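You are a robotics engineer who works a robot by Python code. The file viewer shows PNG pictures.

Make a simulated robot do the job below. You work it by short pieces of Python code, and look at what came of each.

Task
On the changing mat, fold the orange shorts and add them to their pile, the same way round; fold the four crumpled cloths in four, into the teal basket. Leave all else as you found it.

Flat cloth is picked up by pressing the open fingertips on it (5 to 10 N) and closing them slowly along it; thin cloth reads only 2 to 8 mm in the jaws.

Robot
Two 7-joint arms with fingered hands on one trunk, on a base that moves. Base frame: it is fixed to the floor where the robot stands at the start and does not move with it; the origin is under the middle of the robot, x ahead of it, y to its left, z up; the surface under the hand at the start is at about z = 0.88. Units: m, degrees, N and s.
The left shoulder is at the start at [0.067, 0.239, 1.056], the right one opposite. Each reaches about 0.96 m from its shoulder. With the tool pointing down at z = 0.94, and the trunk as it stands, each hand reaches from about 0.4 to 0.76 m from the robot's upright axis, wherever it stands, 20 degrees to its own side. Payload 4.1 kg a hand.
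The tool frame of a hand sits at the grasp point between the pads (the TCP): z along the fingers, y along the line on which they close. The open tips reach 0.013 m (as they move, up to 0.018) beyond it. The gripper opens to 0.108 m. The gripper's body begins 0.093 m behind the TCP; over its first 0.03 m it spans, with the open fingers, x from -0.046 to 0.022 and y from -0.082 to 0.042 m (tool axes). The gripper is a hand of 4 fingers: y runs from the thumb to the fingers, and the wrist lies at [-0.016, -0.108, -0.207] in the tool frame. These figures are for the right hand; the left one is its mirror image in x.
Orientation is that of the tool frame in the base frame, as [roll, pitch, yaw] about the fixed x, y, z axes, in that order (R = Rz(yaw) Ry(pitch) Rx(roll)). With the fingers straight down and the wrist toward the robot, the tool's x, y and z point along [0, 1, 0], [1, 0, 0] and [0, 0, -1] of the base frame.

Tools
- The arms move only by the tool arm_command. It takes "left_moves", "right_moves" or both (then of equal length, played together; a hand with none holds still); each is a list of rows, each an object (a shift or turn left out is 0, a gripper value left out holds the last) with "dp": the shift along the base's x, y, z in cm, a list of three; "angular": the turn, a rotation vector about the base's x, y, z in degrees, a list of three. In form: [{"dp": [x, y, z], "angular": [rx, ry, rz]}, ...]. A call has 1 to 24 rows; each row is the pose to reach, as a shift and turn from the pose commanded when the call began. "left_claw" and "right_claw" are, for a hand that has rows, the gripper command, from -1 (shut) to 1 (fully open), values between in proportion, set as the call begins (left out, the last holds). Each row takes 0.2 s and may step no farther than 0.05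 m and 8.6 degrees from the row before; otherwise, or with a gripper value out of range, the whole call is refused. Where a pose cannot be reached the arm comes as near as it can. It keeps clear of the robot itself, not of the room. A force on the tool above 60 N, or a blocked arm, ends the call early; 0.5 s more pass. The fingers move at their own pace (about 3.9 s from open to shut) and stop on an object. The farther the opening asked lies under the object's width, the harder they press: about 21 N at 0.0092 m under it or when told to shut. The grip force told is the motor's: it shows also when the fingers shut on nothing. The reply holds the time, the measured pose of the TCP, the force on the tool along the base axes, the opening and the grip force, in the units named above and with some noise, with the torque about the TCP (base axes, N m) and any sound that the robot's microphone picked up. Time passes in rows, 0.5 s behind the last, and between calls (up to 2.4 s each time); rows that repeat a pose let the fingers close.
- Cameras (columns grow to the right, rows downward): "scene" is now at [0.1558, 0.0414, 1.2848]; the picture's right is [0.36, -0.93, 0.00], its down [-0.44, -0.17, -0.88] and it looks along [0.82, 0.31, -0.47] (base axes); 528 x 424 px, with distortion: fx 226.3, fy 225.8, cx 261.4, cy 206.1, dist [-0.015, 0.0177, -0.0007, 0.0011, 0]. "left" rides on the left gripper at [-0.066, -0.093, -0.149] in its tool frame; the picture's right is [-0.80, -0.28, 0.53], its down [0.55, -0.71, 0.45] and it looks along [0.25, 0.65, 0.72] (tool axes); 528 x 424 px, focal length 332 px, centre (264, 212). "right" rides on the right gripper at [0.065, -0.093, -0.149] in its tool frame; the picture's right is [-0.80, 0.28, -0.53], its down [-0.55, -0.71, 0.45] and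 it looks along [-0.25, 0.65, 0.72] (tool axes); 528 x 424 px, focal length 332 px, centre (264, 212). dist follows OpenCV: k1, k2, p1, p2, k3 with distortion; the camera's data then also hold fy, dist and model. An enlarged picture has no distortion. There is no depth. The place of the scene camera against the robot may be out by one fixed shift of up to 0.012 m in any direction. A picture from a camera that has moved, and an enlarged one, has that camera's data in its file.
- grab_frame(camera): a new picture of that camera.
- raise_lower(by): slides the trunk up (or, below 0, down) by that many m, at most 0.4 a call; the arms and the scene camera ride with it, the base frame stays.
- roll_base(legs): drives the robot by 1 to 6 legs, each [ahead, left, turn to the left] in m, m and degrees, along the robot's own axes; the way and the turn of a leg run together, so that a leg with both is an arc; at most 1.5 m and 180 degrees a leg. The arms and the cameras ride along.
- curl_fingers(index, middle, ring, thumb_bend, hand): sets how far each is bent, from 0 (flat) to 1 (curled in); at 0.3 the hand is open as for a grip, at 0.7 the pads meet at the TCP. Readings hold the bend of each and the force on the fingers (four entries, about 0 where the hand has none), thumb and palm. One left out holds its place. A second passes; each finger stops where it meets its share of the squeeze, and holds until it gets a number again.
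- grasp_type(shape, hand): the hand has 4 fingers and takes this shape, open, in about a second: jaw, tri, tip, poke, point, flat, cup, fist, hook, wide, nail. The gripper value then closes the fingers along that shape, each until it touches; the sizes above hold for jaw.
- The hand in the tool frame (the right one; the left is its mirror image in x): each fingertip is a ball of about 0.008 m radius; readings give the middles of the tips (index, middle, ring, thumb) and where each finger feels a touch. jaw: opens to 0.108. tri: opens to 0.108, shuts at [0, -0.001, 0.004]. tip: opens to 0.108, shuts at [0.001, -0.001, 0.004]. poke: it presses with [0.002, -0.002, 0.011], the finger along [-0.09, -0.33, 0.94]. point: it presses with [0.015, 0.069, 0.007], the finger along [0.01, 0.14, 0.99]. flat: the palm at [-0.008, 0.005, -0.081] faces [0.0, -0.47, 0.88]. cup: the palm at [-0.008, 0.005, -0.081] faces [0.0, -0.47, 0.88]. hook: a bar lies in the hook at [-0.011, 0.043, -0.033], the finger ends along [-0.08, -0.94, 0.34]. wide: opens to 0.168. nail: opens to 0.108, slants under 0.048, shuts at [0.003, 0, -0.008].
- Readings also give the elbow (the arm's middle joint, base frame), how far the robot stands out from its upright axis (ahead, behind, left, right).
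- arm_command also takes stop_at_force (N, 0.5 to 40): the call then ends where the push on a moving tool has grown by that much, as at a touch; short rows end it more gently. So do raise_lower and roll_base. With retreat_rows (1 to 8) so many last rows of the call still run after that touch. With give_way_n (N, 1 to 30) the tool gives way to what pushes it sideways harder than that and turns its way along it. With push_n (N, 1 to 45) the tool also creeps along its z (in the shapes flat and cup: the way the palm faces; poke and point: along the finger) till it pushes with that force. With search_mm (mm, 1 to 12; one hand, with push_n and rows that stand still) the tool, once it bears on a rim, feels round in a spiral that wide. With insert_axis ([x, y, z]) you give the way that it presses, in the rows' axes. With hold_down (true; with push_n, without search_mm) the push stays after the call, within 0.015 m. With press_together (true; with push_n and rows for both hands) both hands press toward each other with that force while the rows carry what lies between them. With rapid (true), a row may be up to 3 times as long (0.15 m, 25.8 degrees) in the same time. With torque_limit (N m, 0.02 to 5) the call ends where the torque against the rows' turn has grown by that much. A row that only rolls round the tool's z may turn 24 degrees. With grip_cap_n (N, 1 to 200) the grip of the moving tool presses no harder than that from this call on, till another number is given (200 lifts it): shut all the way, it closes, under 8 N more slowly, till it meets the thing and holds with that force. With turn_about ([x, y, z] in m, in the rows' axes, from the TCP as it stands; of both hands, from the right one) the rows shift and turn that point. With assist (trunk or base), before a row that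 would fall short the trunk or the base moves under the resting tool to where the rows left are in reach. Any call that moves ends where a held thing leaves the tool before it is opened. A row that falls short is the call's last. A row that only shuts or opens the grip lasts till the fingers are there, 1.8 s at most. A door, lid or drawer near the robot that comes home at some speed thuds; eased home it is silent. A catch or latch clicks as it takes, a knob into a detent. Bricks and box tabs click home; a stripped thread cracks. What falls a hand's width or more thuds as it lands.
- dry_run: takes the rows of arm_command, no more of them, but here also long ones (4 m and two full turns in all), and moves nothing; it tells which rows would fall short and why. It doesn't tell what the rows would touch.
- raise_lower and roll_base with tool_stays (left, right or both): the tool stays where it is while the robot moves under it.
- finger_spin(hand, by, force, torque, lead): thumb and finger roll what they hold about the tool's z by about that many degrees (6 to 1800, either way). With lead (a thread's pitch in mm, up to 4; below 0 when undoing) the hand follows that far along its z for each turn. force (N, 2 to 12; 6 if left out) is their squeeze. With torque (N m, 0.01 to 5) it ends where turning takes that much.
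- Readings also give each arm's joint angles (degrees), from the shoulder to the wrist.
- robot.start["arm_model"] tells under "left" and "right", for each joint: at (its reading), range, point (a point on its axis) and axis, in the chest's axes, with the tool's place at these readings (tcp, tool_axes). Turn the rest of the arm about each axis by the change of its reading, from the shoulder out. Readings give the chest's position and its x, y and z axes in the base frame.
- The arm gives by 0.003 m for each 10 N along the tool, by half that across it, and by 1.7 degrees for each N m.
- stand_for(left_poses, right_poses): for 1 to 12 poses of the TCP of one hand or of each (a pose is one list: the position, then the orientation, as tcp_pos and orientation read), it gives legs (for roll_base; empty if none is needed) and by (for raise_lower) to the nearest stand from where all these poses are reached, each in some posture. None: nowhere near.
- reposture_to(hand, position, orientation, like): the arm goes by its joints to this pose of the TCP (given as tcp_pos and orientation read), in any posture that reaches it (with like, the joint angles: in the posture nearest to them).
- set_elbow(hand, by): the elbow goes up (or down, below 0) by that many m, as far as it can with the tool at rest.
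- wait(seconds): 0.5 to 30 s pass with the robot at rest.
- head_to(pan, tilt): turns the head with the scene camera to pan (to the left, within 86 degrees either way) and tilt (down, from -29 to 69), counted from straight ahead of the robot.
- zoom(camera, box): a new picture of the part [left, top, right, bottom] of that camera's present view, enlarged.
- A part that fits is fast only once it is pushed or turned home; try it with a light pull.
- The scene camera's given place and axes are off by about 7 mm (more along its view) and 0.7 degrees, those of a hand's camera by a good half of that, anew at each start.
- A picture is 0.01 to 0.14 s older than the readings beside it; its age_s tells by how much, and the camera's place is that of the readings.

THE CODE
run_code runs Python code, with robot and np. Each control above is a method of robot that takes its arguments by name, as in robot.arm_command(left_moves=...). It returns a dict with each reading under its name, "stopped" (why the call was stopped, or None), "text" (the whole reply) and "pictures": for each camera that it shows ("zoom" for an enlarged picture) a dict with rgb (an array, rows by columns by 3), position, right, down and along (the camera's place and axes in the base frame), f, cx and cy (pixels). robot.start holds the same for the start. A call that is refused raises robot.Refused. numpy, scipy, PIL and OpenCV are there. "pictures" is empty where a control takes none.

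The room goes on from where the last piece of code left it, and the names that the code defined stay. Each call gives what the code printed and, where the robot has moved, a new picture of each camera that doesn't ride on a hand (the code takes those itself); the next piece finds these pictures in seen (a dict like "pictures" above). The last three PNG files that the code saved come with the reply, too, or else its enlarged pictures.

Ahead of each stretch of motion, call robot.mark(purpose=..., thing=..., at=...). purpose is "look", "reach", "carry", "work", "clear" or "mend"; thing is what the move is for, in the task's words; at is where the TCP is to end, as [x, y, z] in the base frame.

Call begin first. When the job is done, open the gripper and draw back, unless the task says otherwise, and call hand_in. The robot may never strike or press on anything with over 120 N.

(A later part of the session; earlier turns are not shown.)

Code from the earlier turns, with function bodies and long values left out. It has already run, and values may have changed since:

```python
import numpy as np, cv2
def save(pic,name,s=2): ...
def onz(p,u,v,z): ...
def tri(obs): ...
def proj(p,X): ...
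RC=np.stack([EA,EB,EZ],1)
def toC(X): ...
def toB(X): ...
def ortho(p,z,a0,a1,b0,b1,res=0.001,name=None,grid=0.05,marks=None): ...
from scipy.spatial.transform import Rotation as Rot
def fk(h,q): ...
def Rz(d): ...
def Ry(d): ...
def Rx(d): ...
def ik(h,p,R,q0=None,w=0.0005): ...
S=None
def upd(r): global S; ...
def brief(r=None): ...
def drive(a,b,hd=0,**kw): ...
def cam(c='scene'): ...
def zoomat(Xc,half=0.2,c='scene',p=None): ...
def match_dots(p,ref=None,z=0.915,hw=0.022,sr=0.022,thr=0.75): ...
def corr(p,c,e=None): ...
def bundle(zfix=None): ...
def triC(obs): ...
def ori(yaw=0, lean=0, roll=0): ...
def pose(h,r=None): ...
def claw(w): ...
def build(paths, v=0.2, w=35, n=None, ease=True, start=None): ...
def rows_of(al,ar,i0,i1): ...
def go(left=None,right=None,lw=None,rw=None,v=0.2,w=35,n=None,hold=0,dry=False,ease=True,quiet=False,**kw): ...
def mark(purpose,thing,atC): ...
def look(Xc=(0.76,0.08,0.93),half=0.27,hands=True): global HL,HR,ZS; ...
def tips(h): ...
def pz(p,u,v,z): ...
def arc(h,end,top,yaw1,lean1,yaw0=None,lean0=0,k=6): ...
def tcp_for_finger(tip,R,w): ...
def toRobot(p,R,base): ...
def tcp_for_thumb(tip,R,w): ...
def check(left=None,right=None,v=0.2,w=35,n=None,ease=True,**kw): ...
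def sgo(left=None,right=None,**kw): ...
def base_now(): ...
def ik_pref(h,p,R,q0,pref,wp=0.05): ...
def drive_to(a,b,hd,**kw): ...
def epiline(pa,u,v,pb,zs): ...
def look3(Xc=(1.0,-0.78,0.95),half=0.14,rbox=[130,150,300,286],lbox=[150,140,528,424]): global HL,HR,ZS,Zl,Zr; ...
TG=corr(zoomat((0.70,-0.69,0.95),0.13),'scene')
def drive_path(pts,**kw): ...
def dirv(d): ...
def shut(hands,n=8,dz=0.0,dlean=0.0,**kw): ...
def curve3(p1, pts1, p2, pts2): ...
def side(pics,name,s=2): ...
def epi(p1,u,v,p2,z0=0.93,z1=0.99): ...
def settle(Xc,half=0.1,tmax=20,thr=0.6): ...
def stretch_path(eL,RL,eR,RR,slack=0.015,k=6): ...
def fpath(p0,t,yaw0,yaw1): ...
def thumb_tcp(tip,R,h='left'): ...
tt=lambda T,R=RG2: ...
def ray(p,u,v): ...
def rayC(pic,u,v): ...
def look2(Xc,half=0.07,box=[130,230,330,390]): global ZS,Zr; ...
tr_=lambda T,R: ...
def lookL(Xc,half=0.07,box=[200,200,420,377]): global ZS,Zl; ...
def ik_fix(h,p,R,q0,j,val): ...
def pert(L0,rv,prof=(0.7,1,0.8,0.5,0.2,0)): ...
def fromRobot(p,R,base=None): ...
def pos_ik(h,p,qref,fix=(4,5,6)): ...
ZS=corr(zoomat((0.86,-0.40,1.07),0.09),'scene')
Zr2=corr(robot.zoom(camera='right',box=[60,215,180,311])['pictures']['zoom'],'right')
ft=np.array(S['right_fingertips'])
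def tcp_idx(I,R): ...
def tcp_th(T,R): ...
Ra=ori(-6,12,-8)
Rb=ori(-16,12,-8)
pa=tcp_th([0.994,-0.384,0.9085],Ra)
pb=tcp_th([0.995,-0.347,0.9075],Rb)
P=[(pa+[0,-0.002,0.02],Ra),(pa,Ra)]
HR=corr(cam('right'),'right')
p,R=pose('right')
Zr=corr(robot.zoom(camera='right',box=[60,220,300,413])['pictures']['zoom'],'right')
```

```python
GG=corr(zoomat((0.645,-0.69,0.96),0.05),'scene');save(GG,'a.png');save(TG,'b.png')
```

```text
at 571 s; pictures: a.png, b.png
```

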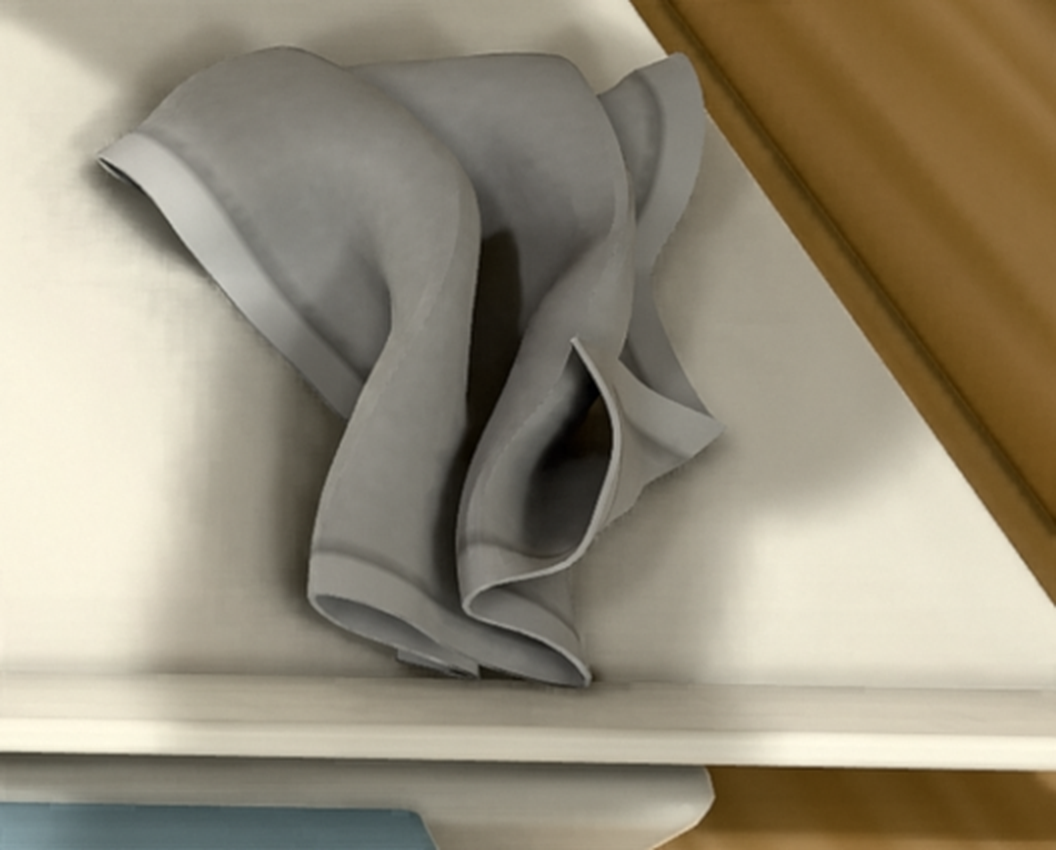

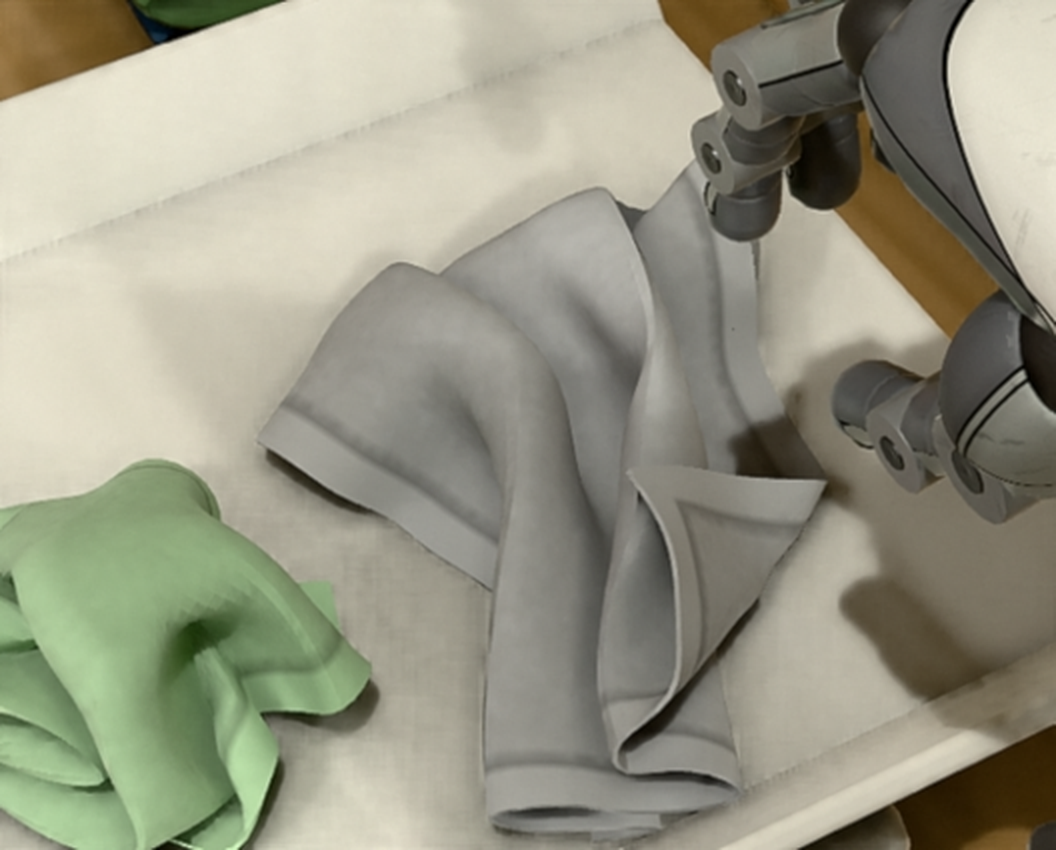

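```python
print('tip',triC([(GG,574,341),(TG,629,470)]))
print('hem corner',triC([(GG,622,410),(TG,677,500)]))
print('near edge');curve3(GG,[(598,380),(616,430),(612,490),(590,545),(545,575),(480,595)],TG,[(629,470),(655,505),(675,555),(680,620),(675,690),(650,720),(622,750)]);
print('far edge');curve3(GG,[(625,365),(660,395),(725,428)],TG,[(629,470),(670,466),(740,477),(826,482)]);
print('foot');curve3(GG,[(690,458),(645,490)],TG,[(826,482),(790,545),(755,605),(690,680)]);
print('ridge');curve3(GG,[(520,360),(480,450),(462,520)],TG,[(645,360),(628,440),(615,540),(602,640),(600,720)]);
```

```text
tip (array([ 0.6572, -0.6842,  0.976 ]), array([0.0001, 0.0001]))
hem corner (array([ 0.6426, -0.6896,  0.9733]), array([0.0023, 0.0023]))
near edge
(598, 380) [651. 500.] (array([ 0.6462, -0.6837,  0.9763]), array([0., 0.]))
(616, 430) [671. 544.] (array([ 0.6326, -0.6805,  0.9762]), array([0., 0.]))
(612, 490) [679. 605.] (array([ 0.6185, -0.674 ,  0.9732]), array([0., 0.]))
(590, 545) [677. 666.] (array([ 0.6073, -0.6668,  0.9677]), array([0.0001, 0.0001]))
(545, 575) [660. 708.] (array([ 0.6043, -0.6609,  0.959 ]), array([0., 0.]))
(480, 595) [624. 748.] (array([ 0.6034, -0.6509,  0.9509]), array([0., 0.]))
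far edge
(625, 365) [688. 469.] (array([ 0.6553, -0.7003,  0.9688]), array([0., 0.]))
(660, 395) [745. 477.] (array([ 0.6548, -0.7174,  0.9562]), array([0., 0.]))
(725, 428) [814. 481.] (array([ 0.6498, -0.7353,  0.9493]), array([0., 0.]))
foot
(690, 458) [805. 518.] (array([ 0.6468, -0.7317,  0.9402]), array([0., 0.]))
(645, 490) [779. 564.] (array([ 0.6399, -0.7194,  0.9366]), array([0., 0.]))
ridge
(520, 360) [621. 497.] (array([ 0.6632, -0.6864,  0.9586]), array([0., 0.]))
(480, 450) [607. 600.] (array([ 0.6415, -0.6696,  0.9524]), array([0., 0.]))
(462, 520) [601. 678.] (array([ 0.6231, -0.6567,  0.9511]), array([0., 0.]))
at 571 s; pictures: none, as the robot has not moved
```

```python
RY=ori(76,-32,-10);print(RY.round(2))
w=0.022
def tcp_f(M,R,w=w): return np.array(M)-R@np.array([0,w/2+0.0075,0.004])
F0=np.array([0.645,-0.648,0.988]);F2=np.array([0.636,-0.693,0.959])
p0=tcp_f(F0,RY);p2=tcp_f(F2,RY)
P=[(np.array([0.86,-0.52,1.07]),ori(28,-5,-2)),(np.array([0.73,-0.60,1.05]),ori(56,-20,-7)),(p0+[0.008,0.015,0.02],RY),(p0,RY)]
print(check(None,P+[(p2,RY)],v=0.18))
B=base_now();qq=np.array(S['right_joint angles'],float)
for p,R in P+[(p2,RY)]:
    qq,e,_=ik('right',*toRobot(p,R,B),qq);pts=fk('right',qq)[2]+[B[0],B[1],B[3]];print(qq.round(),round(e,4),pts[3].round(2),pts[5].round(2))
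```

```text
[[-0.98  0.21  0.04]
 [ 0.15  0.82 -0.55]
 [-0.15 -0.53 -0.84]]
True
[  97.   73. -121.   97.   98.  -23.   11.] 0.0 [ 0.49 -0.64  1.46] [ 0.78 -0.57  1.29]
[  97.   86. -121.  108.  103.  -38.  -28.] 0.0 [ 0.42 -0.69  1.46] [ 0.7  -0.62  1.28]
[  96.   94. -127.  120.   85.  -42.  -40.] 0.0 [ 0.37 -0.71  1.46] [ 0.63 -0.63  1.25]
[  93.   94. -128.  119.   84.  -39.  -41.] 0.0 [ 0.37 -0.71  1.45] [ 0.62 -0.64  1.23]
[  89.   94. -129.  113.   87.  -34.  -49.] 0.0 [ 0.37 -0.72  1.44] [ 0.61 -0.69  1.2 ]
at 571 s; pictures: scene
```

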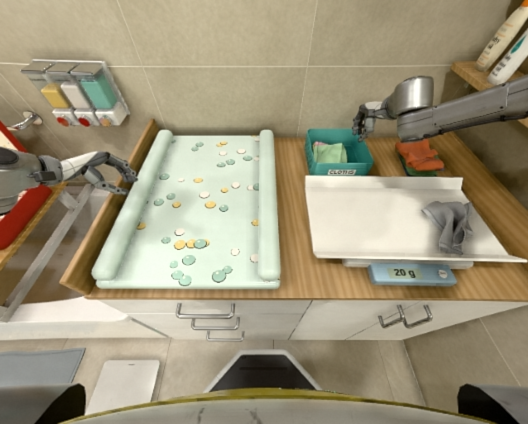

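```python
RY=ori(76,-34,-10)
F0=np.array([0.643,-0.655,0.984])
p0=tcp_f(F0,RY)
P=[(np.array([0.86,-0.51,1.07]),ori(28,-5,-2)),(np.array([0.73,-0.59,1.055]),ori(56,-21,-7)),(p0+[0.008,0.018,0.024],RY),(p0,RY)]
mark('reach','grey cloth',p0)
sgo(right=P,rw=0.022,v=0.18)
print(tips('right').round(4),toC(S['right_elbow']))
look2((0.645,-0.69,0.96),0.05,box=[130,180,370,373])
```

```text
L C=[0.7349 0.2535 1.0601] rpy=[-25.2 -10.1 -11.8] F=[-0.5  1.3  0.2] w=0.0244 g=0.1 ff=[0.0, 0.0, 0.1, 0.0, 0.0, 0.0] q=[ 33  91 -64 102 -28  14 138]
R C=[ 0.6388 -0.6674  0.9977] rpy=[-9.8 33.9 75.6] F=[-0.9  0.7  1.6] w=0.0216 g=0.0 ff=[0.0, 0.0, 0.1, 0.0, 0.0, 0.1] q=[  88   94 -122  119   81  -42  -39]
base C=[ 0.1619 -0.1271] hd=0.3 chest z=1.335 out=[0.64, 0.29, 0.68, 0.67] t=574.9
[[ 0.634  -0.6541  0.983 ]
 [ 0.6532 -0.656   0.9854]
 [ 0.6698 -0.656   0.9904]
 [ 0.6366 -0.6844  1.0048]] [ 0.3635 -0.7157  1.443 ]
at 575 s; pictures: scene, a.png, b.png
```

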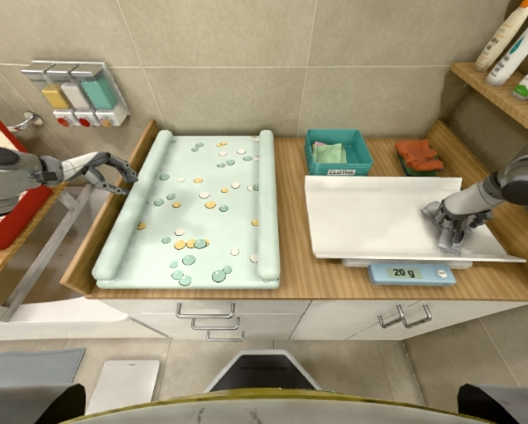

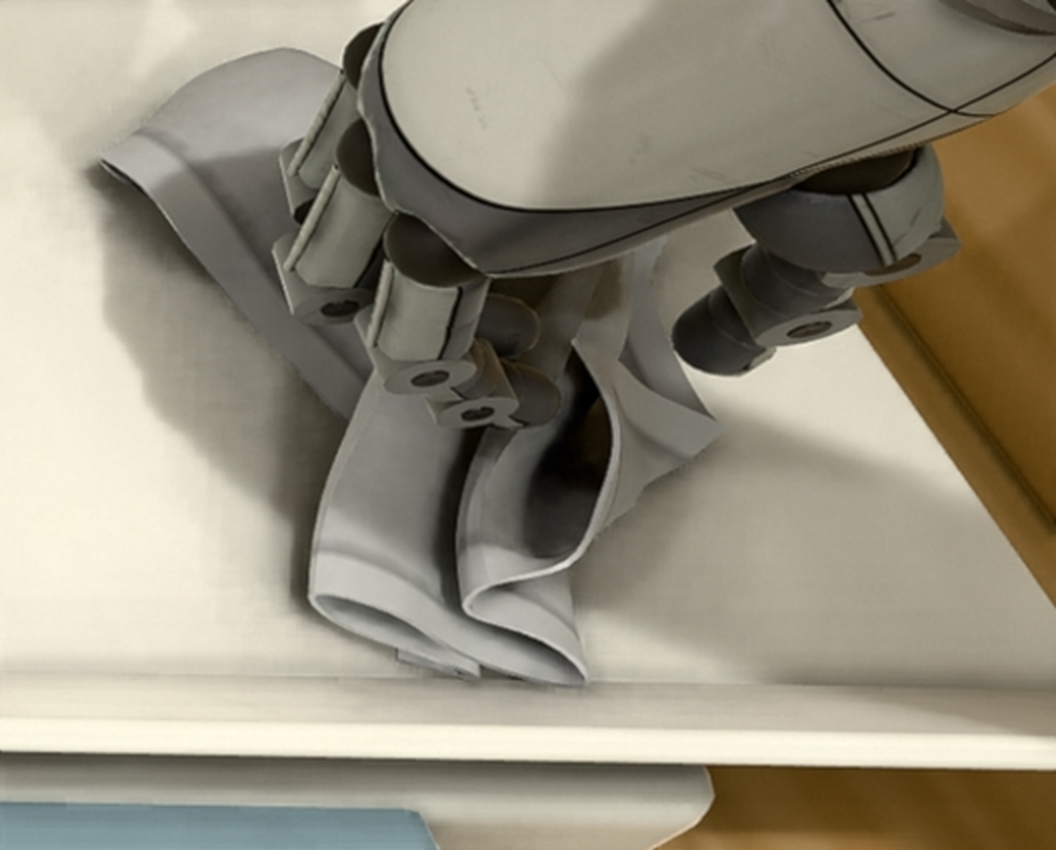

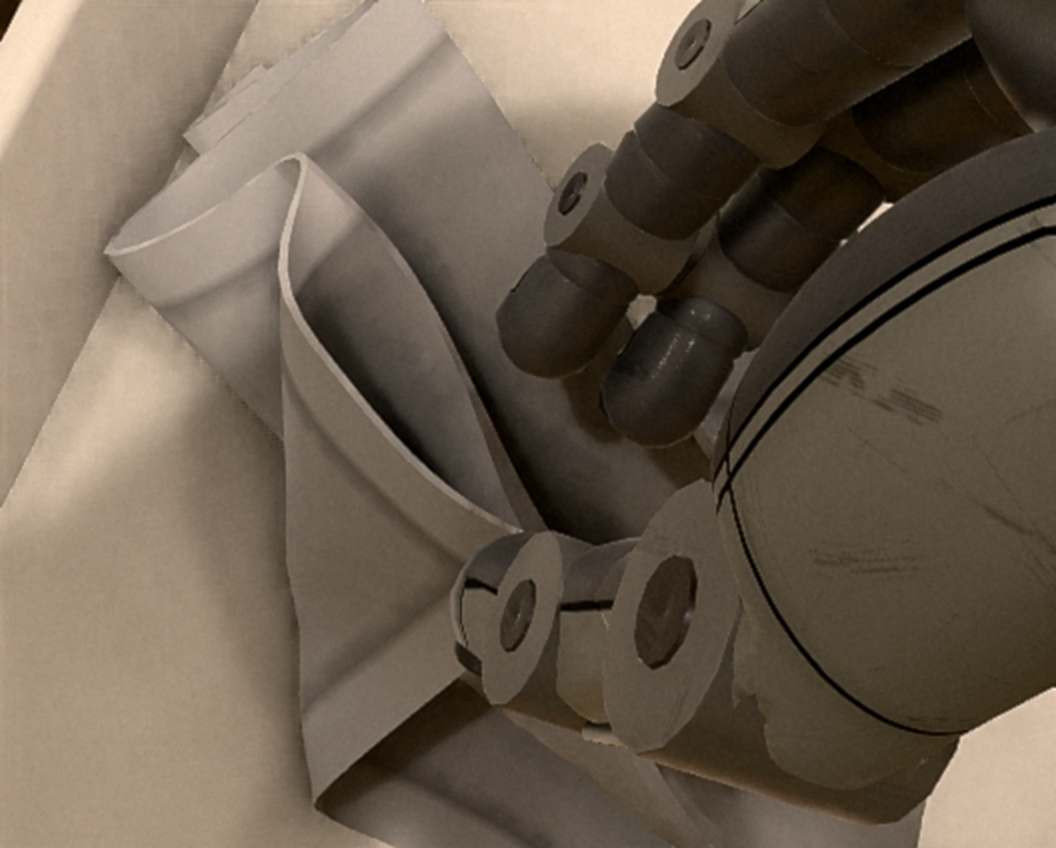

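```python
for nm,X in zip('IMRT',tips('right')):
    print(nm,(proj(Zr,toB(X))[0]*2).round(),(proj(ZS,toB(X))[0]*2).round())
print('I',triC([(ZS,528,396),(Zr,553,325)]),'M',triC([(ZS,508,327),(Zr,660,388)]))
print('edge');curve3(ZS,[(575,342),(598,380),(616,430),(612,490),(590,545)],Zr,[(560,548),(520,530),(470,505),(400,450),(340,380),(290,300),(282,250),(300,160)]);
print('far foot',triC([(ZS,722,430),(Zr,316,806)]))
print('ridge');curve3(ZS,[(480,450),(462,520)],Zr,[(545,530),(500,440),(450,340),(390,235),(305,155)]);
```

```text
I [537. 330.] [518. 409.]
M [651. 395.] [489. 333.]
R [760. 445.] [467. 263.]
T [515. 605.] [712. 348.]
I (array([ 0.6334, -0.6523,  0.989 ]), array([0.0003, 0.0003])) M (array([ 0.6501, -0.6541,  0.9924]), array([0.0002, 0.0002]))
edge
(575, 342) [560. 548.] (array([ 0.6545, -0.6815,  0.9787]), array([0.0007, 0.0007]))
(598, 380) [509. 525.] (array([ 0.6443, -0.6807,  0.9794]), array([0., 0.]))
(616, 430) [433. 476.] (array([ 0.6311, -0.6782,  0.9787]), array([0., 0.]))
(612, 490) [357. 399.] (array([ 0.6177, -0.6729,  0.9744]), array([0., 0.]))
(590, 545) [297. 310.] (array([ 0.6064, -0.6654,  0.9691]), array([0., 0.]))
far foot (array([ 0.6525, -0.7405,  0.9435]), array([0.0003, 0.0003]))
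ridge
(480, 450) [468. 377.] (array([ 0.6396, -0.6665,  0.9556]), array([0., 0.]))
(462, 520) [399. 251.] (array([ 0.6209, -0.6531,  0.9549]), array([0., 0.]))
at 575 s; pictures: none, as the robot has not moved
```

```python
p,R=pose('right');T=tips('right');off=p-(T[0]+T[1])/2
Fs=[(0.642,-0.668,0.970),(0.640,-0.679,0.9635),(0.638,-0.689,0.9595)]
mark('reach','grey cloth',np.array(Fs[-1])+off)
sgo(right=[(np.array(F)+off,R) for F in Fs],v=0.03)
print(tips('right').round(4))
look2((0.645,-0.69,0.96),0.05,box=[160,190,340,335])
```

```text
L C=[0.7349 0.2535 1.0601] rpy=[-25.2 -10.1 -11.8] F=[-0.4  1.3  0.2] w=0.0244 g=0.2 ff=[0.0, 0.0, 0.0, 0.1, 0.1, 0.0] q=[ 33  91 -64 102 -28  14 138]
R C=[ 0.6332 -0.7007  0.9725] rpy=[-9.8 33.9 75.6] F=[-0.3  0.2  1.4] w=0.0216 g=0.0 ff=[0.0, 0.0, 0.1, 0.1, 0.0, 0.0] q=[  84   94 -122  114   82  -37  -45]
base C=[ 0.1619 -0.1271] hd=0.3 chest z=1.335 out=[0.64, 0.29, 0.68, 0.67] t=577.0
[[ 0.6284 -0.6874  0.9578]
 [ 0.6476 -0.6892  0.9602]
 [ 0.6642 -0.6893  0.9652]
 [ 0.631  -0.7177  0.9796]]
at 577 s; pictures: scene, a.png, b.png
```

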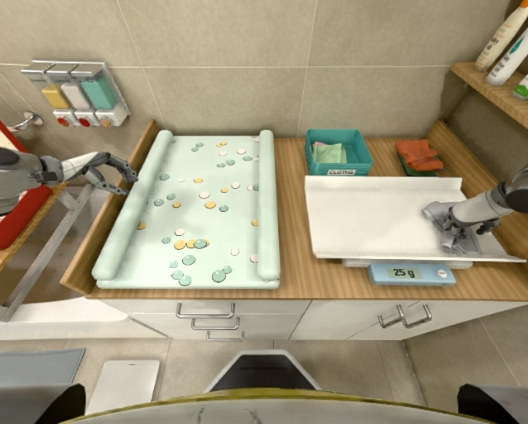

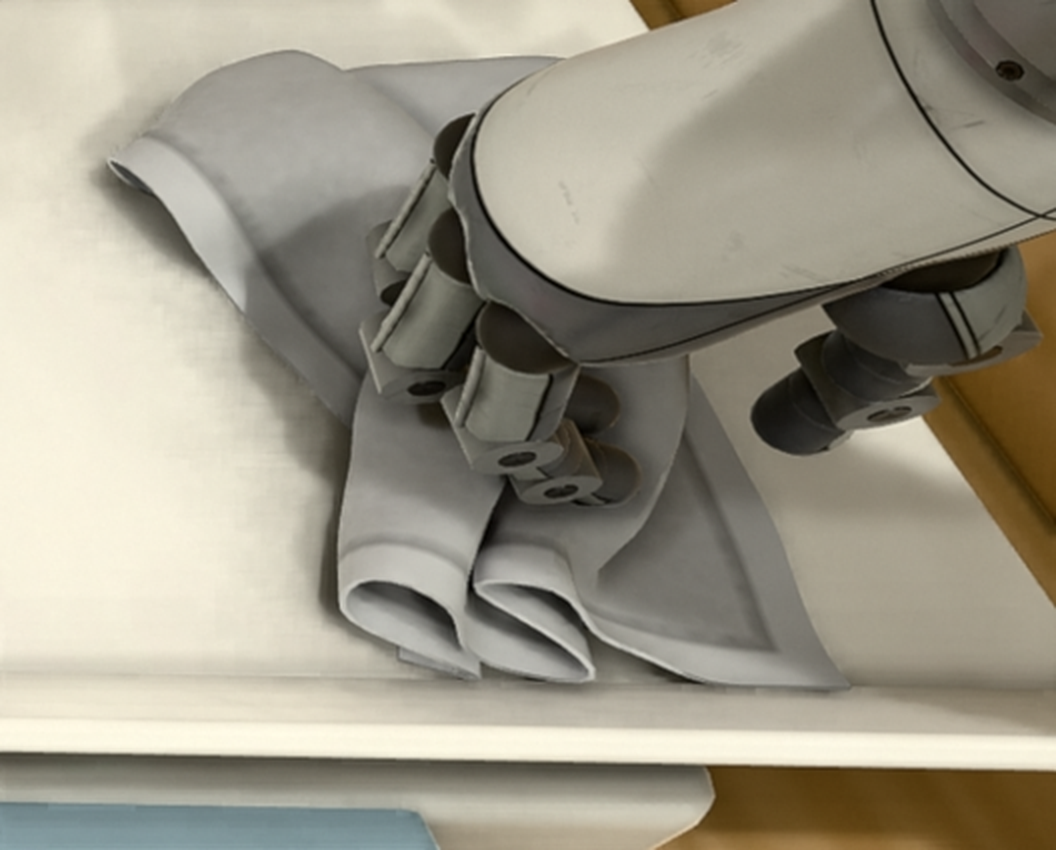

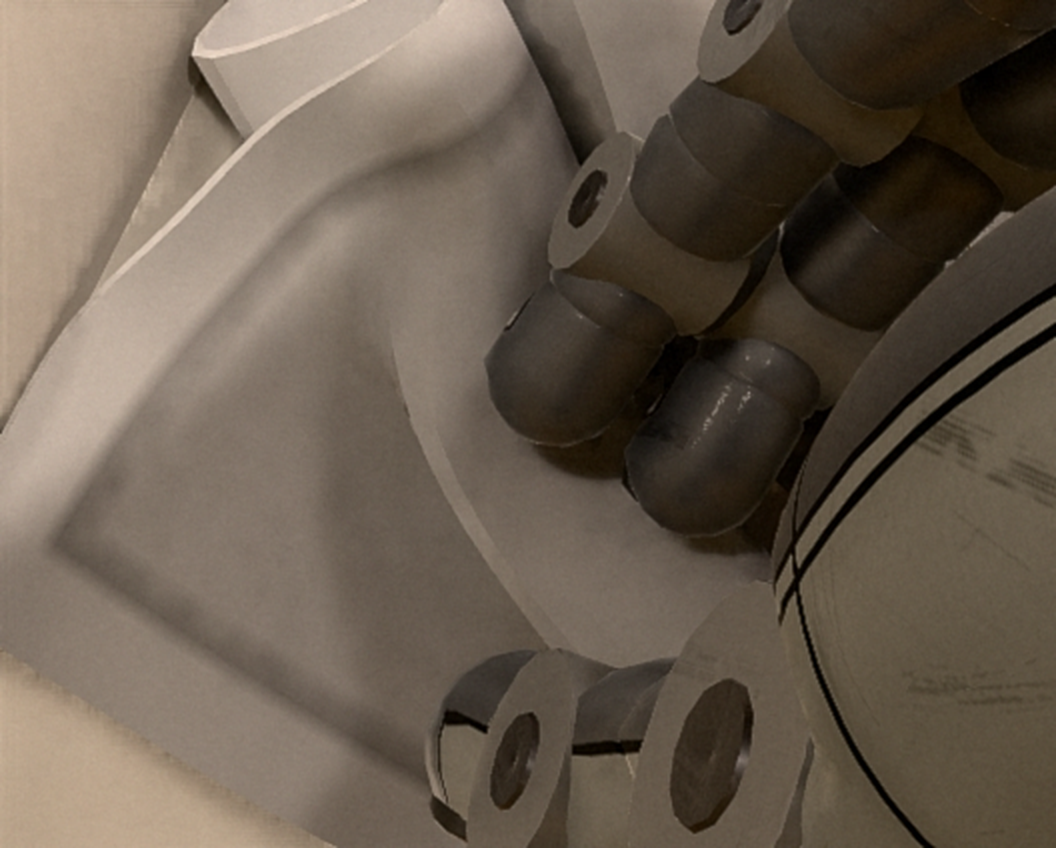

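```python
HR=corr(cam('right'),'right');save(HR,'b.png')
Zr=corr(robot.zoom(camera='right',box=[100,150,360,359])['pictures']['zoom'],'right');save(Zr,'c.png')
ortho(ZS,0.945,0.56,0.78,-0.80,-0.58,0.0003,'a.png',grid=0.02);
```

```text
at 577 s; pictures: b.png, c.png, a.png
```

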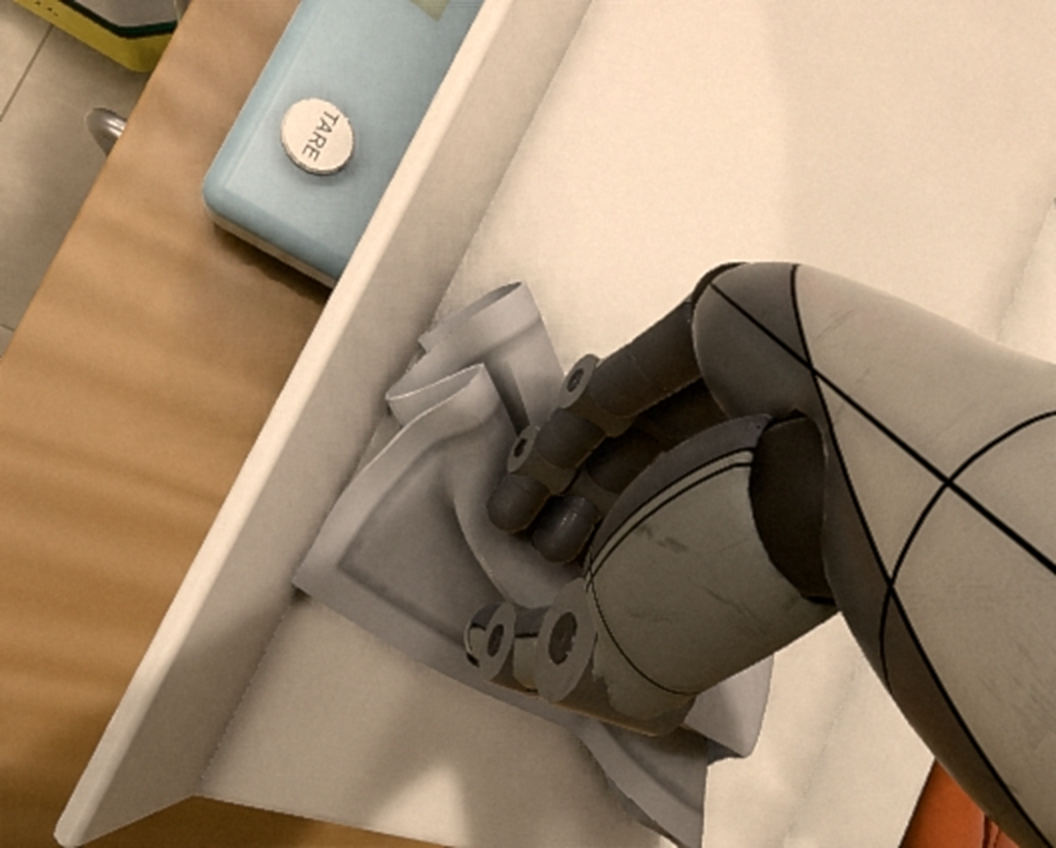

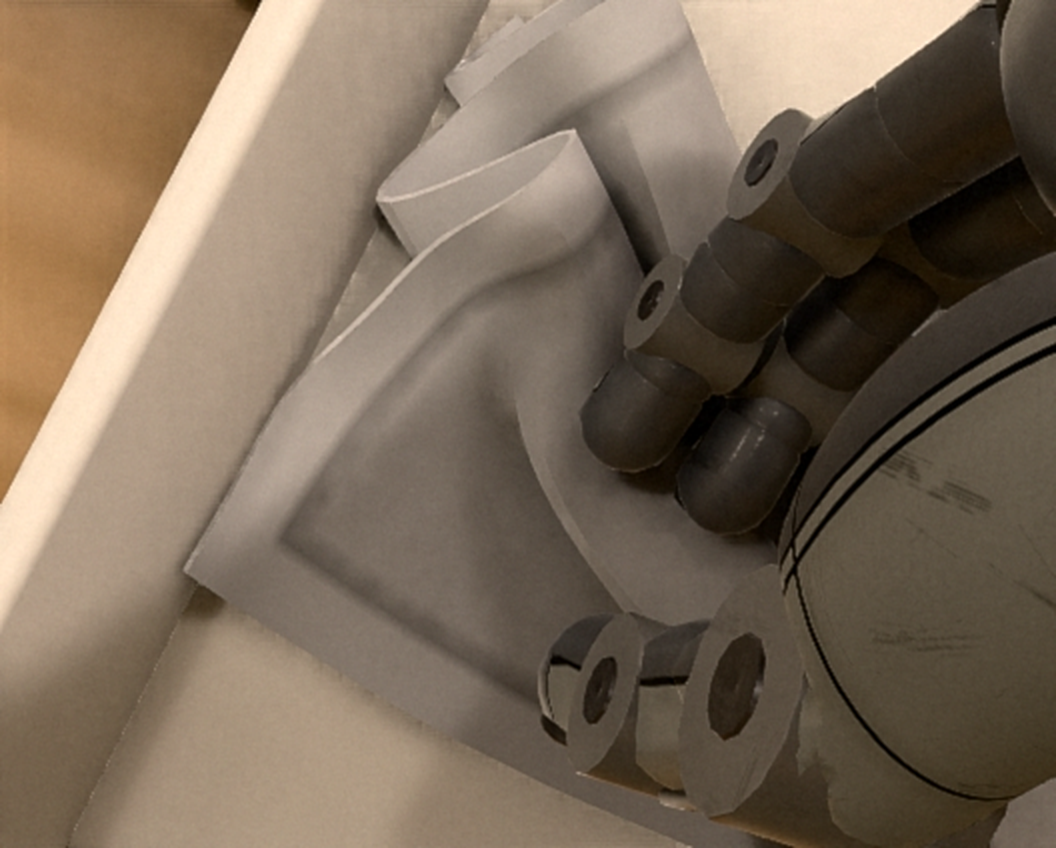

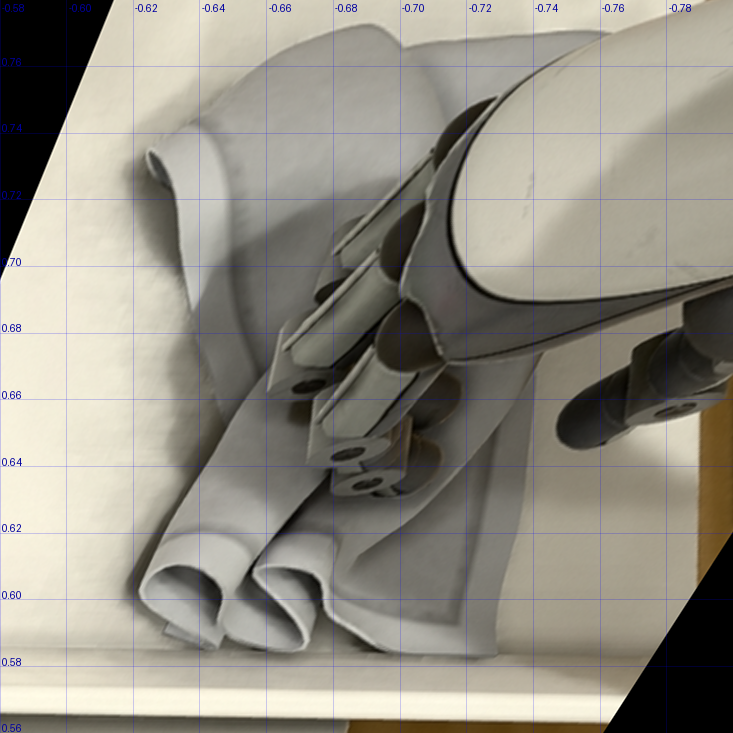

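```python
print('C0',triC([(ZS,850,688),(Zr,185,572)]),'hem',triC([(ZS,775,650),(Zr,280,540)]))
print('near edge');curve3(ZS,[(780,686),(700,680),(650,660),(600,635),(575,600),(530,585),(480,588)],Zr,[(185,572),(230,490),(270,415),(320,355),(370,305),(412,260),(470,220),(530,185),(560,150),(575,130)]);
print('ridge');curve3(ZS,[(620,555),(655,510),(678,450)],Zr,[(510,380),(525,450),(560,520),(630,610)]);
print('side edge');curve3(ZS,[(810,620),(785,550),(745,460)],Zr,[(185,572),(300,650),(450,735),(600,805),(700,848)]);
print('rim top',pz(Zr,160,300,0.96),pz(Zr,60,510,0.96))
```

```text
C0 (array([ 0.5837, -0.731 ,  0.943 ]), array([0.0002, 0.0002])) hem (array([ 0.5951, -0.7233,  0.9392]), array([0.0003, 0.0003]))
near edge
(780, 686) [241. 470.] (array([ 0.5843, -0.715 ,  0.9431]), array([0., 0.]))
(700, 680) [302. 376.] (array([ 0.5869, -0.6997,  0.9409]), array([0., 0.]))
(650, 660) [364. 311.] (array([ 0.5901, -0.6873,  0.9446]), array([0., 0.]))
(600, 635) [435. 244.] (array([ 0.5939, -0.6743,  0.9496]), array([0., 0.]))
(575, 600) [507. 198.] (array([ 0.5979, -0.6644,  0.9589]), array([0., 0.]))
(530, 585) [555. 156.] (array([ 0.6016, -0.6561,  0.959 ]), array([0., 0.]))
(480, 588) [570. 137.] (array([ 0.605 , -0.6516,  0.9511]), array([0., 0.]))
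ridge
(620, 555) [513. 393.] (array([ 0.6141, -0.6894,  0.9506]), array([0., 0.]))
(655, 510) [546. 492.] (array([ 0.6241, -0.7006,  0.9542]), array([0., 0.]))
(678, 450) [610. 585.] (array([ 0.637 , -0.7088,  0.9602]), array([0., 0.]))
side edge
(810, 620) [294. 646.] (array([ 0.6043, -0.738 ,  0.9373]), array([0., 0.]))
(785, 550) [393. 703.] (array([ 0.622 , -0.7412,  0.9391]), array([0., 0.]))
(745, 460) [519. 767.] (array([ 0.6463, -0.7448,  0.9402]), array([0., 0.]))
rim top [ 0.5623 -0.6953  0.96  ] [ 0.5627 -0.7239  0.96  ]
at 577 s; pictures: none, as the robot has not moved
```

```python
ft=np.array(S['right_fingertips']);print(ft)
Rn=ori(46,-5,-20)
ftn=ft.copy();ftn[:3,1]+=0.003;ftn[3,1]-=0.003
pn=np.array([0.630,-0.680,0.9485])-Rn@ftn[0]
print((pn+ftn@Rn.T).round(4),'wrist',(pn+Rn@[-0.016,-0.108,-0.207]).round(3),'cam',(pn+Rn@[0.065,-0.093,-0.149]).round(3),'thenar',(pn+Rn@[0,-0.058,-0.06]).round(3))
p,R=pose('right')
P=[((p+pn)/2+[0,0,0.008],ori(61,-20,-16)),(pn,Rn)]
print(check(None,P,v=0.04,w=25))
qq=np.array(S['right_joint angles'],float)
for p_,R_x in P:
    qq,e,_=ik('right',*toRobot(p_,R_x,B),qq);pts=fk('right',qq)[2]+[B[0],B[1],B[3]];print(qq.round(),round(e,4),pts[3].round(2),pts[5].round(2))
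```

```text
[[ 0.0088  0.0179  0.0043]
 [-0.0106  0.019   0.0039]
 [-0.0275  0.0196  0.0003]
 [-0.0014 -0.0181  0.0039]]
[[ 0.63   -0.68    0.9485]
 [ 0.6442 -0.6913  0.9554]
 [ 0.6557 -0.7005  0.9645]
 [ 0.608  -0.7164  0.956 ]] wrist [ 0.518 -0.725  1.166] cam [ 0.483 -0.681  1.083] thenar [ 0.569 -0.723  1.019]
True
[  81.  101. -122.  115.   85.  -23.  -40.] 0.0 [ 0.32 -0.73  1.44] [ 0.57 -0.71  1.2 ]
[ 15. 103. -67. 113.  33.  -2.  17.] 0.0 [ 0.27 -0.74  1.4 ] [ 0.51 -0.73  1.17]
at 577 s; pictures: scene
```

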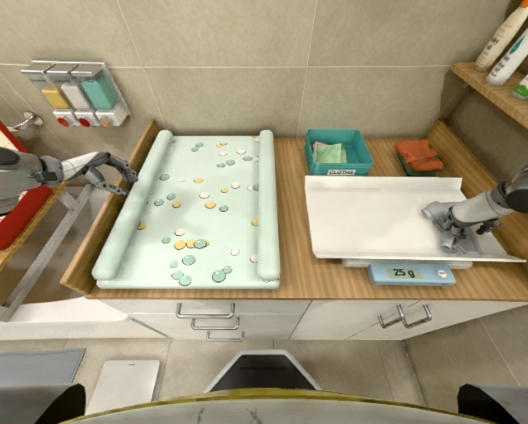

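```python
Rn=ori(38,0,-20)
pn=np.array([0.634,-0.684,0.9465])-Rn@ftn[0]
print((pn+ftn@Rn.T).round(4),'wrist',(pn+Rn@[-0.016,-0.108,-0.207]).round(3),'cam',(pn+Rn@[0.065,-0.093,-0.149]).round(3),'thenar',(pn+Rn@[0,-0.058,-0.06]).round(3))
P=[((p+pn)/2+[0,0,0.008],ori(56,-19,-17)),(pn,Rn)]
C=[(pn+[0.02,0.02,0.1],ori(36,-3,-20)),(np.array([0.70,-0.56,1.2]),ori(36,-3,-15)),(np.array([0.76,-0.3,1.24]),ori(40,0,-10)),(np.array([0.785,-0.035,1.21]),ori(45,0,-10))]
print(check(None,P,v=0.04,w=25),check(None,P+C,v=0.1,w=25))
```

```text
[[ 0.634  -0.684   0.9465]
 [ 0.646  -0.6976  0.9535]
 [ 0.6555 -0.7088  0.9627]
 [ 0.6067 -0.7173  0.9504]] wrist [ 0.502 -0.725  1.154] cam [ 0.479 -0.671  1.071] thenar [ 0.563 -0.722  1.01 ]
True True
at 577 s; pictures: scene
```

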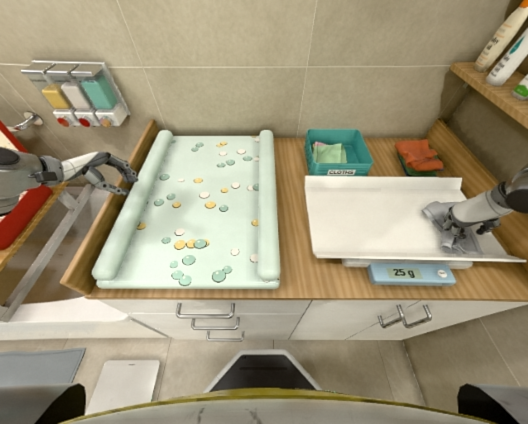

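```python
mark('mend','grey cloth: pinch the ridge',pn)
go(right=P,rw=0.028,v=0.04,w=25)
print(tips('right').round(4),toC(S['right_elbow']))
look2((0.645,-0.69,0.96),0.05,box=[130,180,370,373])
```

```text
L C=[0.7346 0.2533 1.0603] rpy=[-25.1 -10.1 -11.8] F=[-0.6  0.8  0.1] w=0.0244 g=0.0 ff=[0.1, 0.1, 0.0, 0.0, 0.0, 0.1] q=[ 33  91 -64 102 -28  14 138]
R C=[ 0.6217 -0.7026  0.9543] rpy=[-20.4   0.3  37.9] F=[-1.3  0.4  1.3] w=0.0269 g=0.0 ff=[0.0, 0.0, 0.0, 0.0, 0.1, 0.0] q=[-14  97 -35 108  10  -3  42]
base C=[ 0.1619 -0.1271] hd=0.3 chest z=1.335 out=[0.64, 0.29, 0.68, 0.68] t=580.1
[[ 0.6345 -0.6843  0.9469]
 [ 0.6446 -0.6992  0.9542]
 [ 0.6547 -0.7084  0.9634]
 [ 0.605  -0.7175  0.9511]] [ 0.2328 -0.7475  1.362 ]
at 580 s; pictures: scene, a.png, b.png
```

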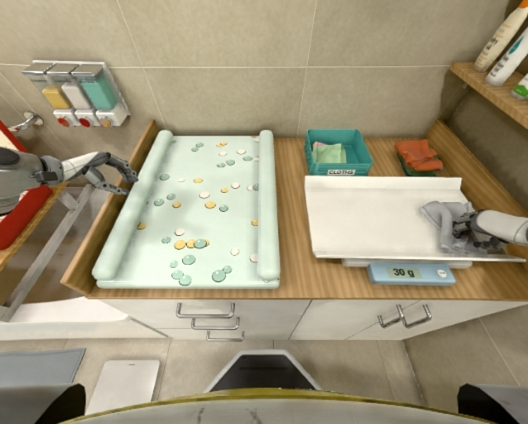

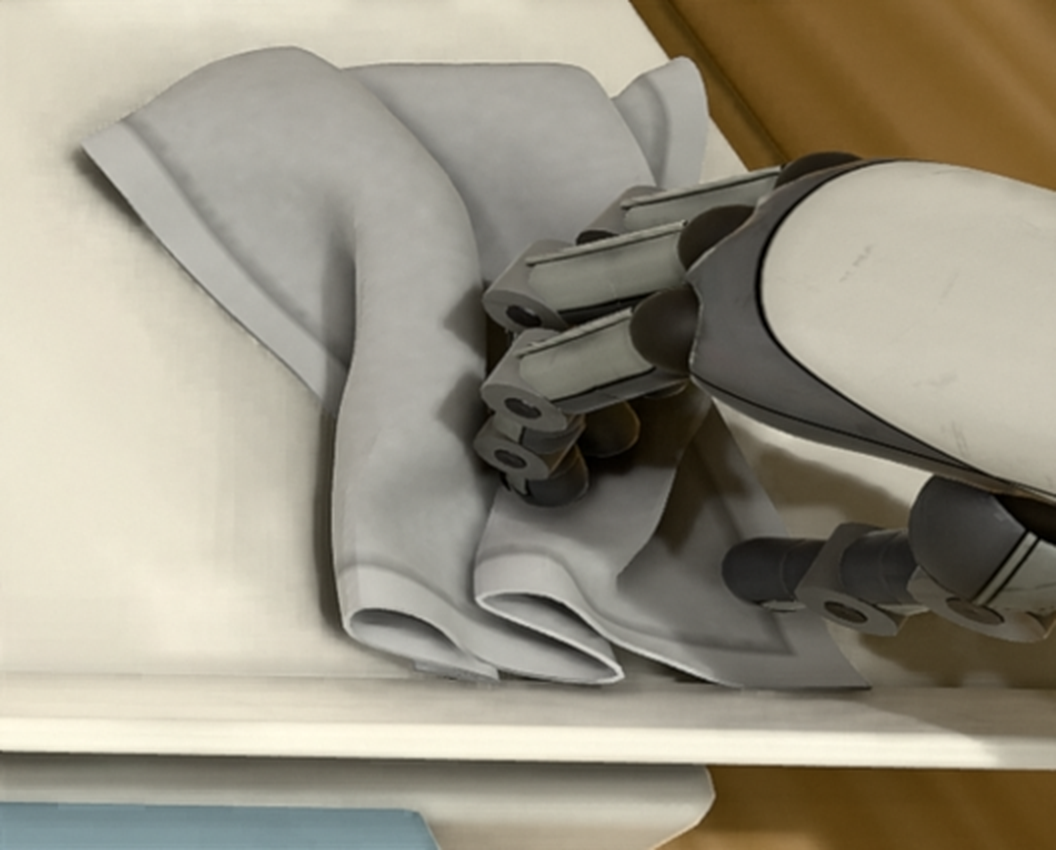

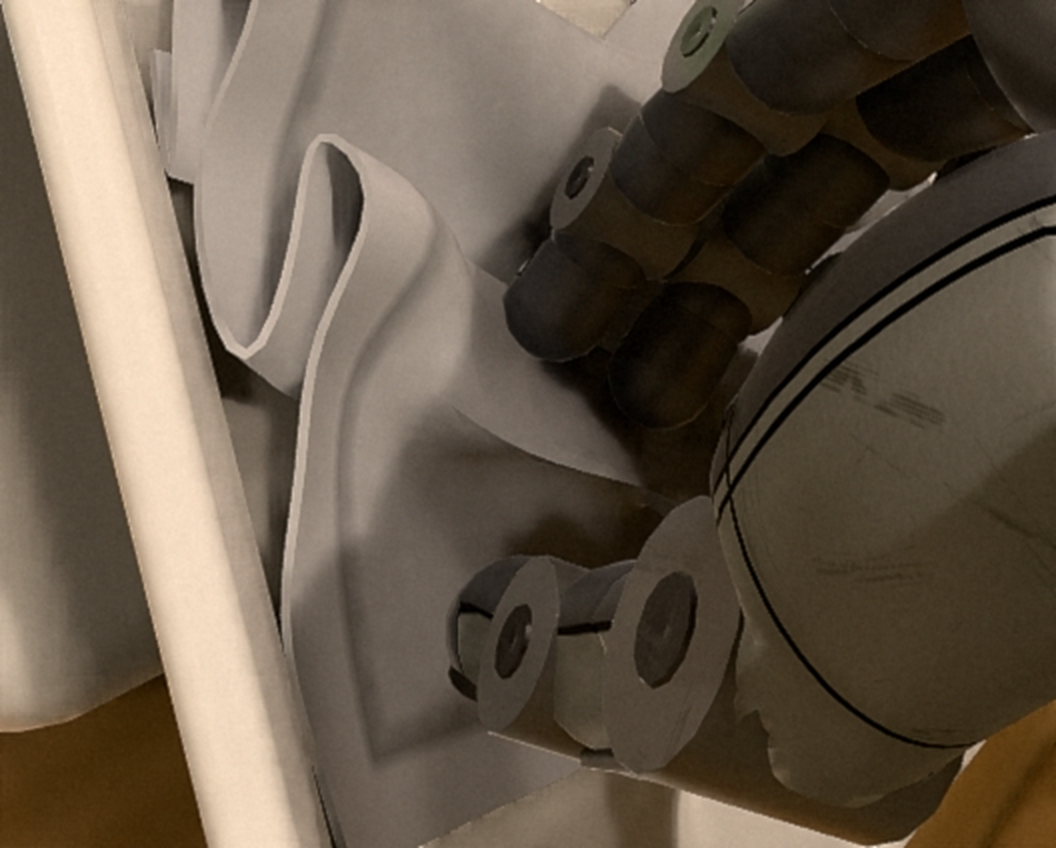

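```python
p,R=pose('right');R2=ori(38,5,-18)
rv=RC@Rot.from_matrix(R2@R.T).as_rotvec(degrees=True)
rows=[{'dp':[0,0,-0.25*min(1,(i+1)/2)],'angular':[float(x) for x in rv*min(1,(i+1)/2)]} for i in range(9)]
upd(robot.arm_command(right_moves=rows,right_claw=-1));brief()
print(tips('right').round(4))
look2((0.645,-0.69,0.96),0.05,box=[130,180,370,373])
```

```text
L C=[0.7349 0.2534 1.0602] rpy=[-25.1 -10.1 -11.8] F=[-0.4  1.3  0.4] w=0.0244 g=0.0 ff=[0.0, 0.1, 0.1, 0.0, 0.0, 0.0] q=[ 34  91 -64 102 -28  14 138]
R C=[ 0.6218 -0.7023  0.9515] rpy=[-17.6  -5.   38.1] F=[-1.5  0.2  1.2] w=0.0000 g=20.9 ff=[0.1, 0.0, 0.0, 0.1, 0.0, 0.0] q=[-19  94 -28 105  11   4  41]
base C=[ 0.1619 -0.1271] hd=0.3 chest z=1.335 out=[0.64, 0.29, 0.68, 0.69] t=582.4
[[ 0.6223 -0.6954  0.9451]
 [ 0.63   -0.7056  0.9479]
 [ 0.6374 -0.7236  0.9586]
 [ 0.6164 -0.707   0.9464]]
at 583 s; pictures: scene, a.png, b.png
```

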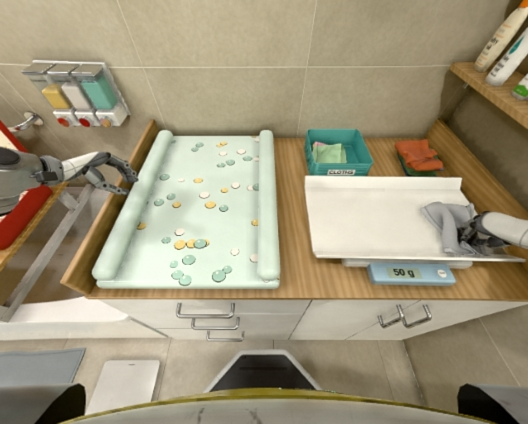

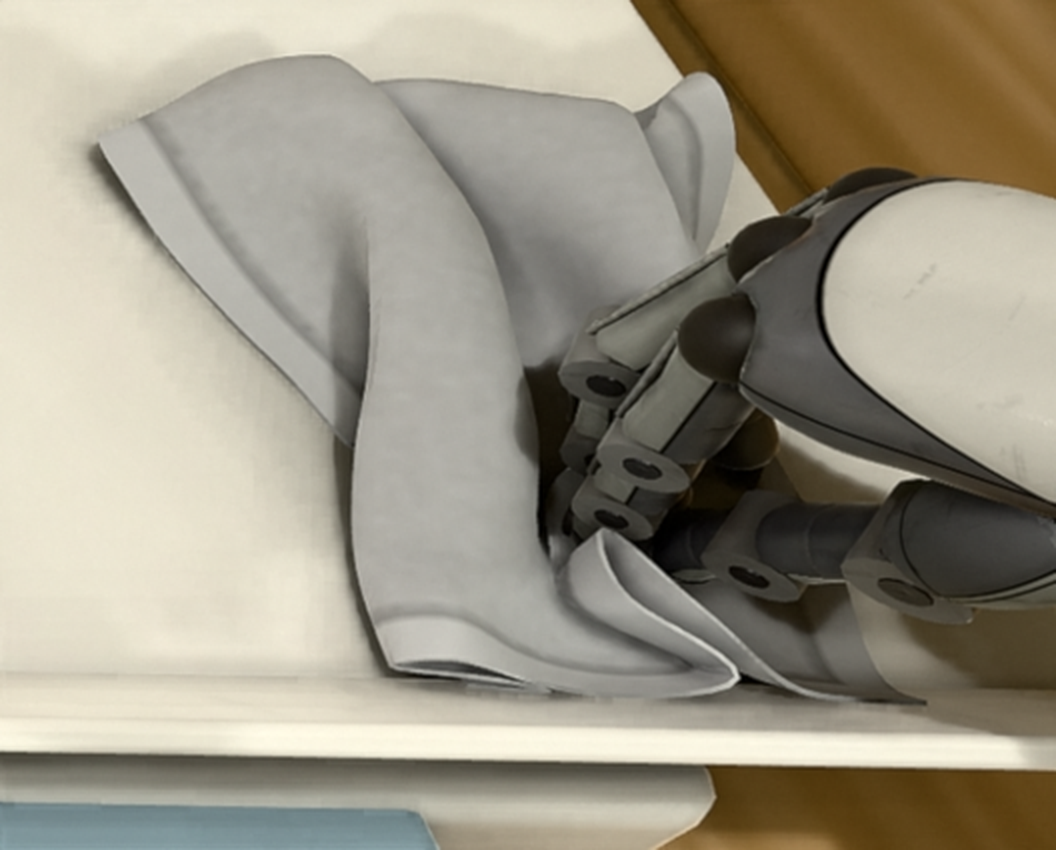

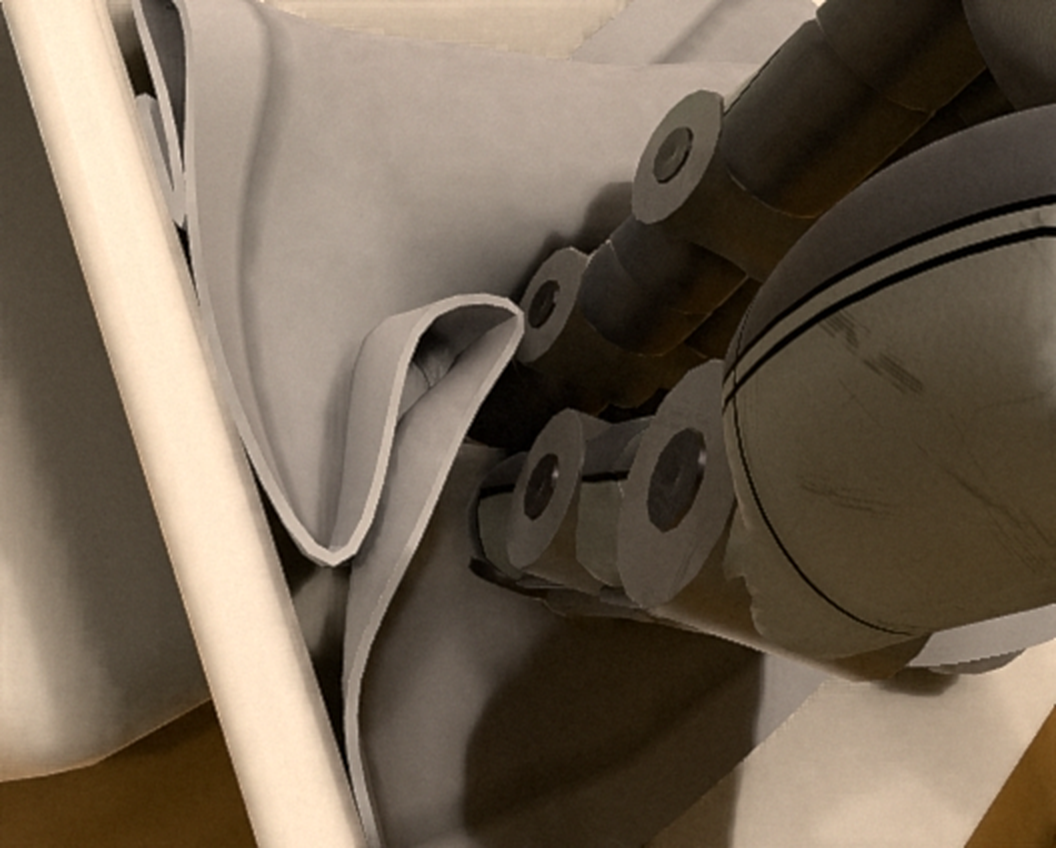

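```python
p,R=pose('right')
sgo(right=[(p+[0.004,0.008,0.035],ori(38,0,-18))],v=0.06)
look2((0.645,-0.69,0.96),0.05,box=[130,180,370,373])
```

```text
L C=[0.7348 0.2533 1.0602] rpy=[-25.1 -10.1 -11.8] F=[-0.3  1.6  0.3] w=0.0244 g=0.0 ff=[0.1, 0.0, 0.0, 0.0, 0.0, 0.0] q=[ 33  91 -64 102 -28  14 138]
R C=[ 0.6256 -0.6947  0.986 ] rpy=[-18.2  -0.4  38.1] F=[-1.3 -0.3  1.2] w=0.0000 g=20.9 ff=[0.0, 0.1, 0.0, 0.1, 0.1, 0.0] q=[-15 103 -33 110  12   0  45]
base C=[ 0.1619 -0.1271] hd=0.3 chest z=1.335 out=[0.64, 0.29, 0.68, 0.68] t=584.8
at 585 s; pictures: scene, a.png, b.png
```

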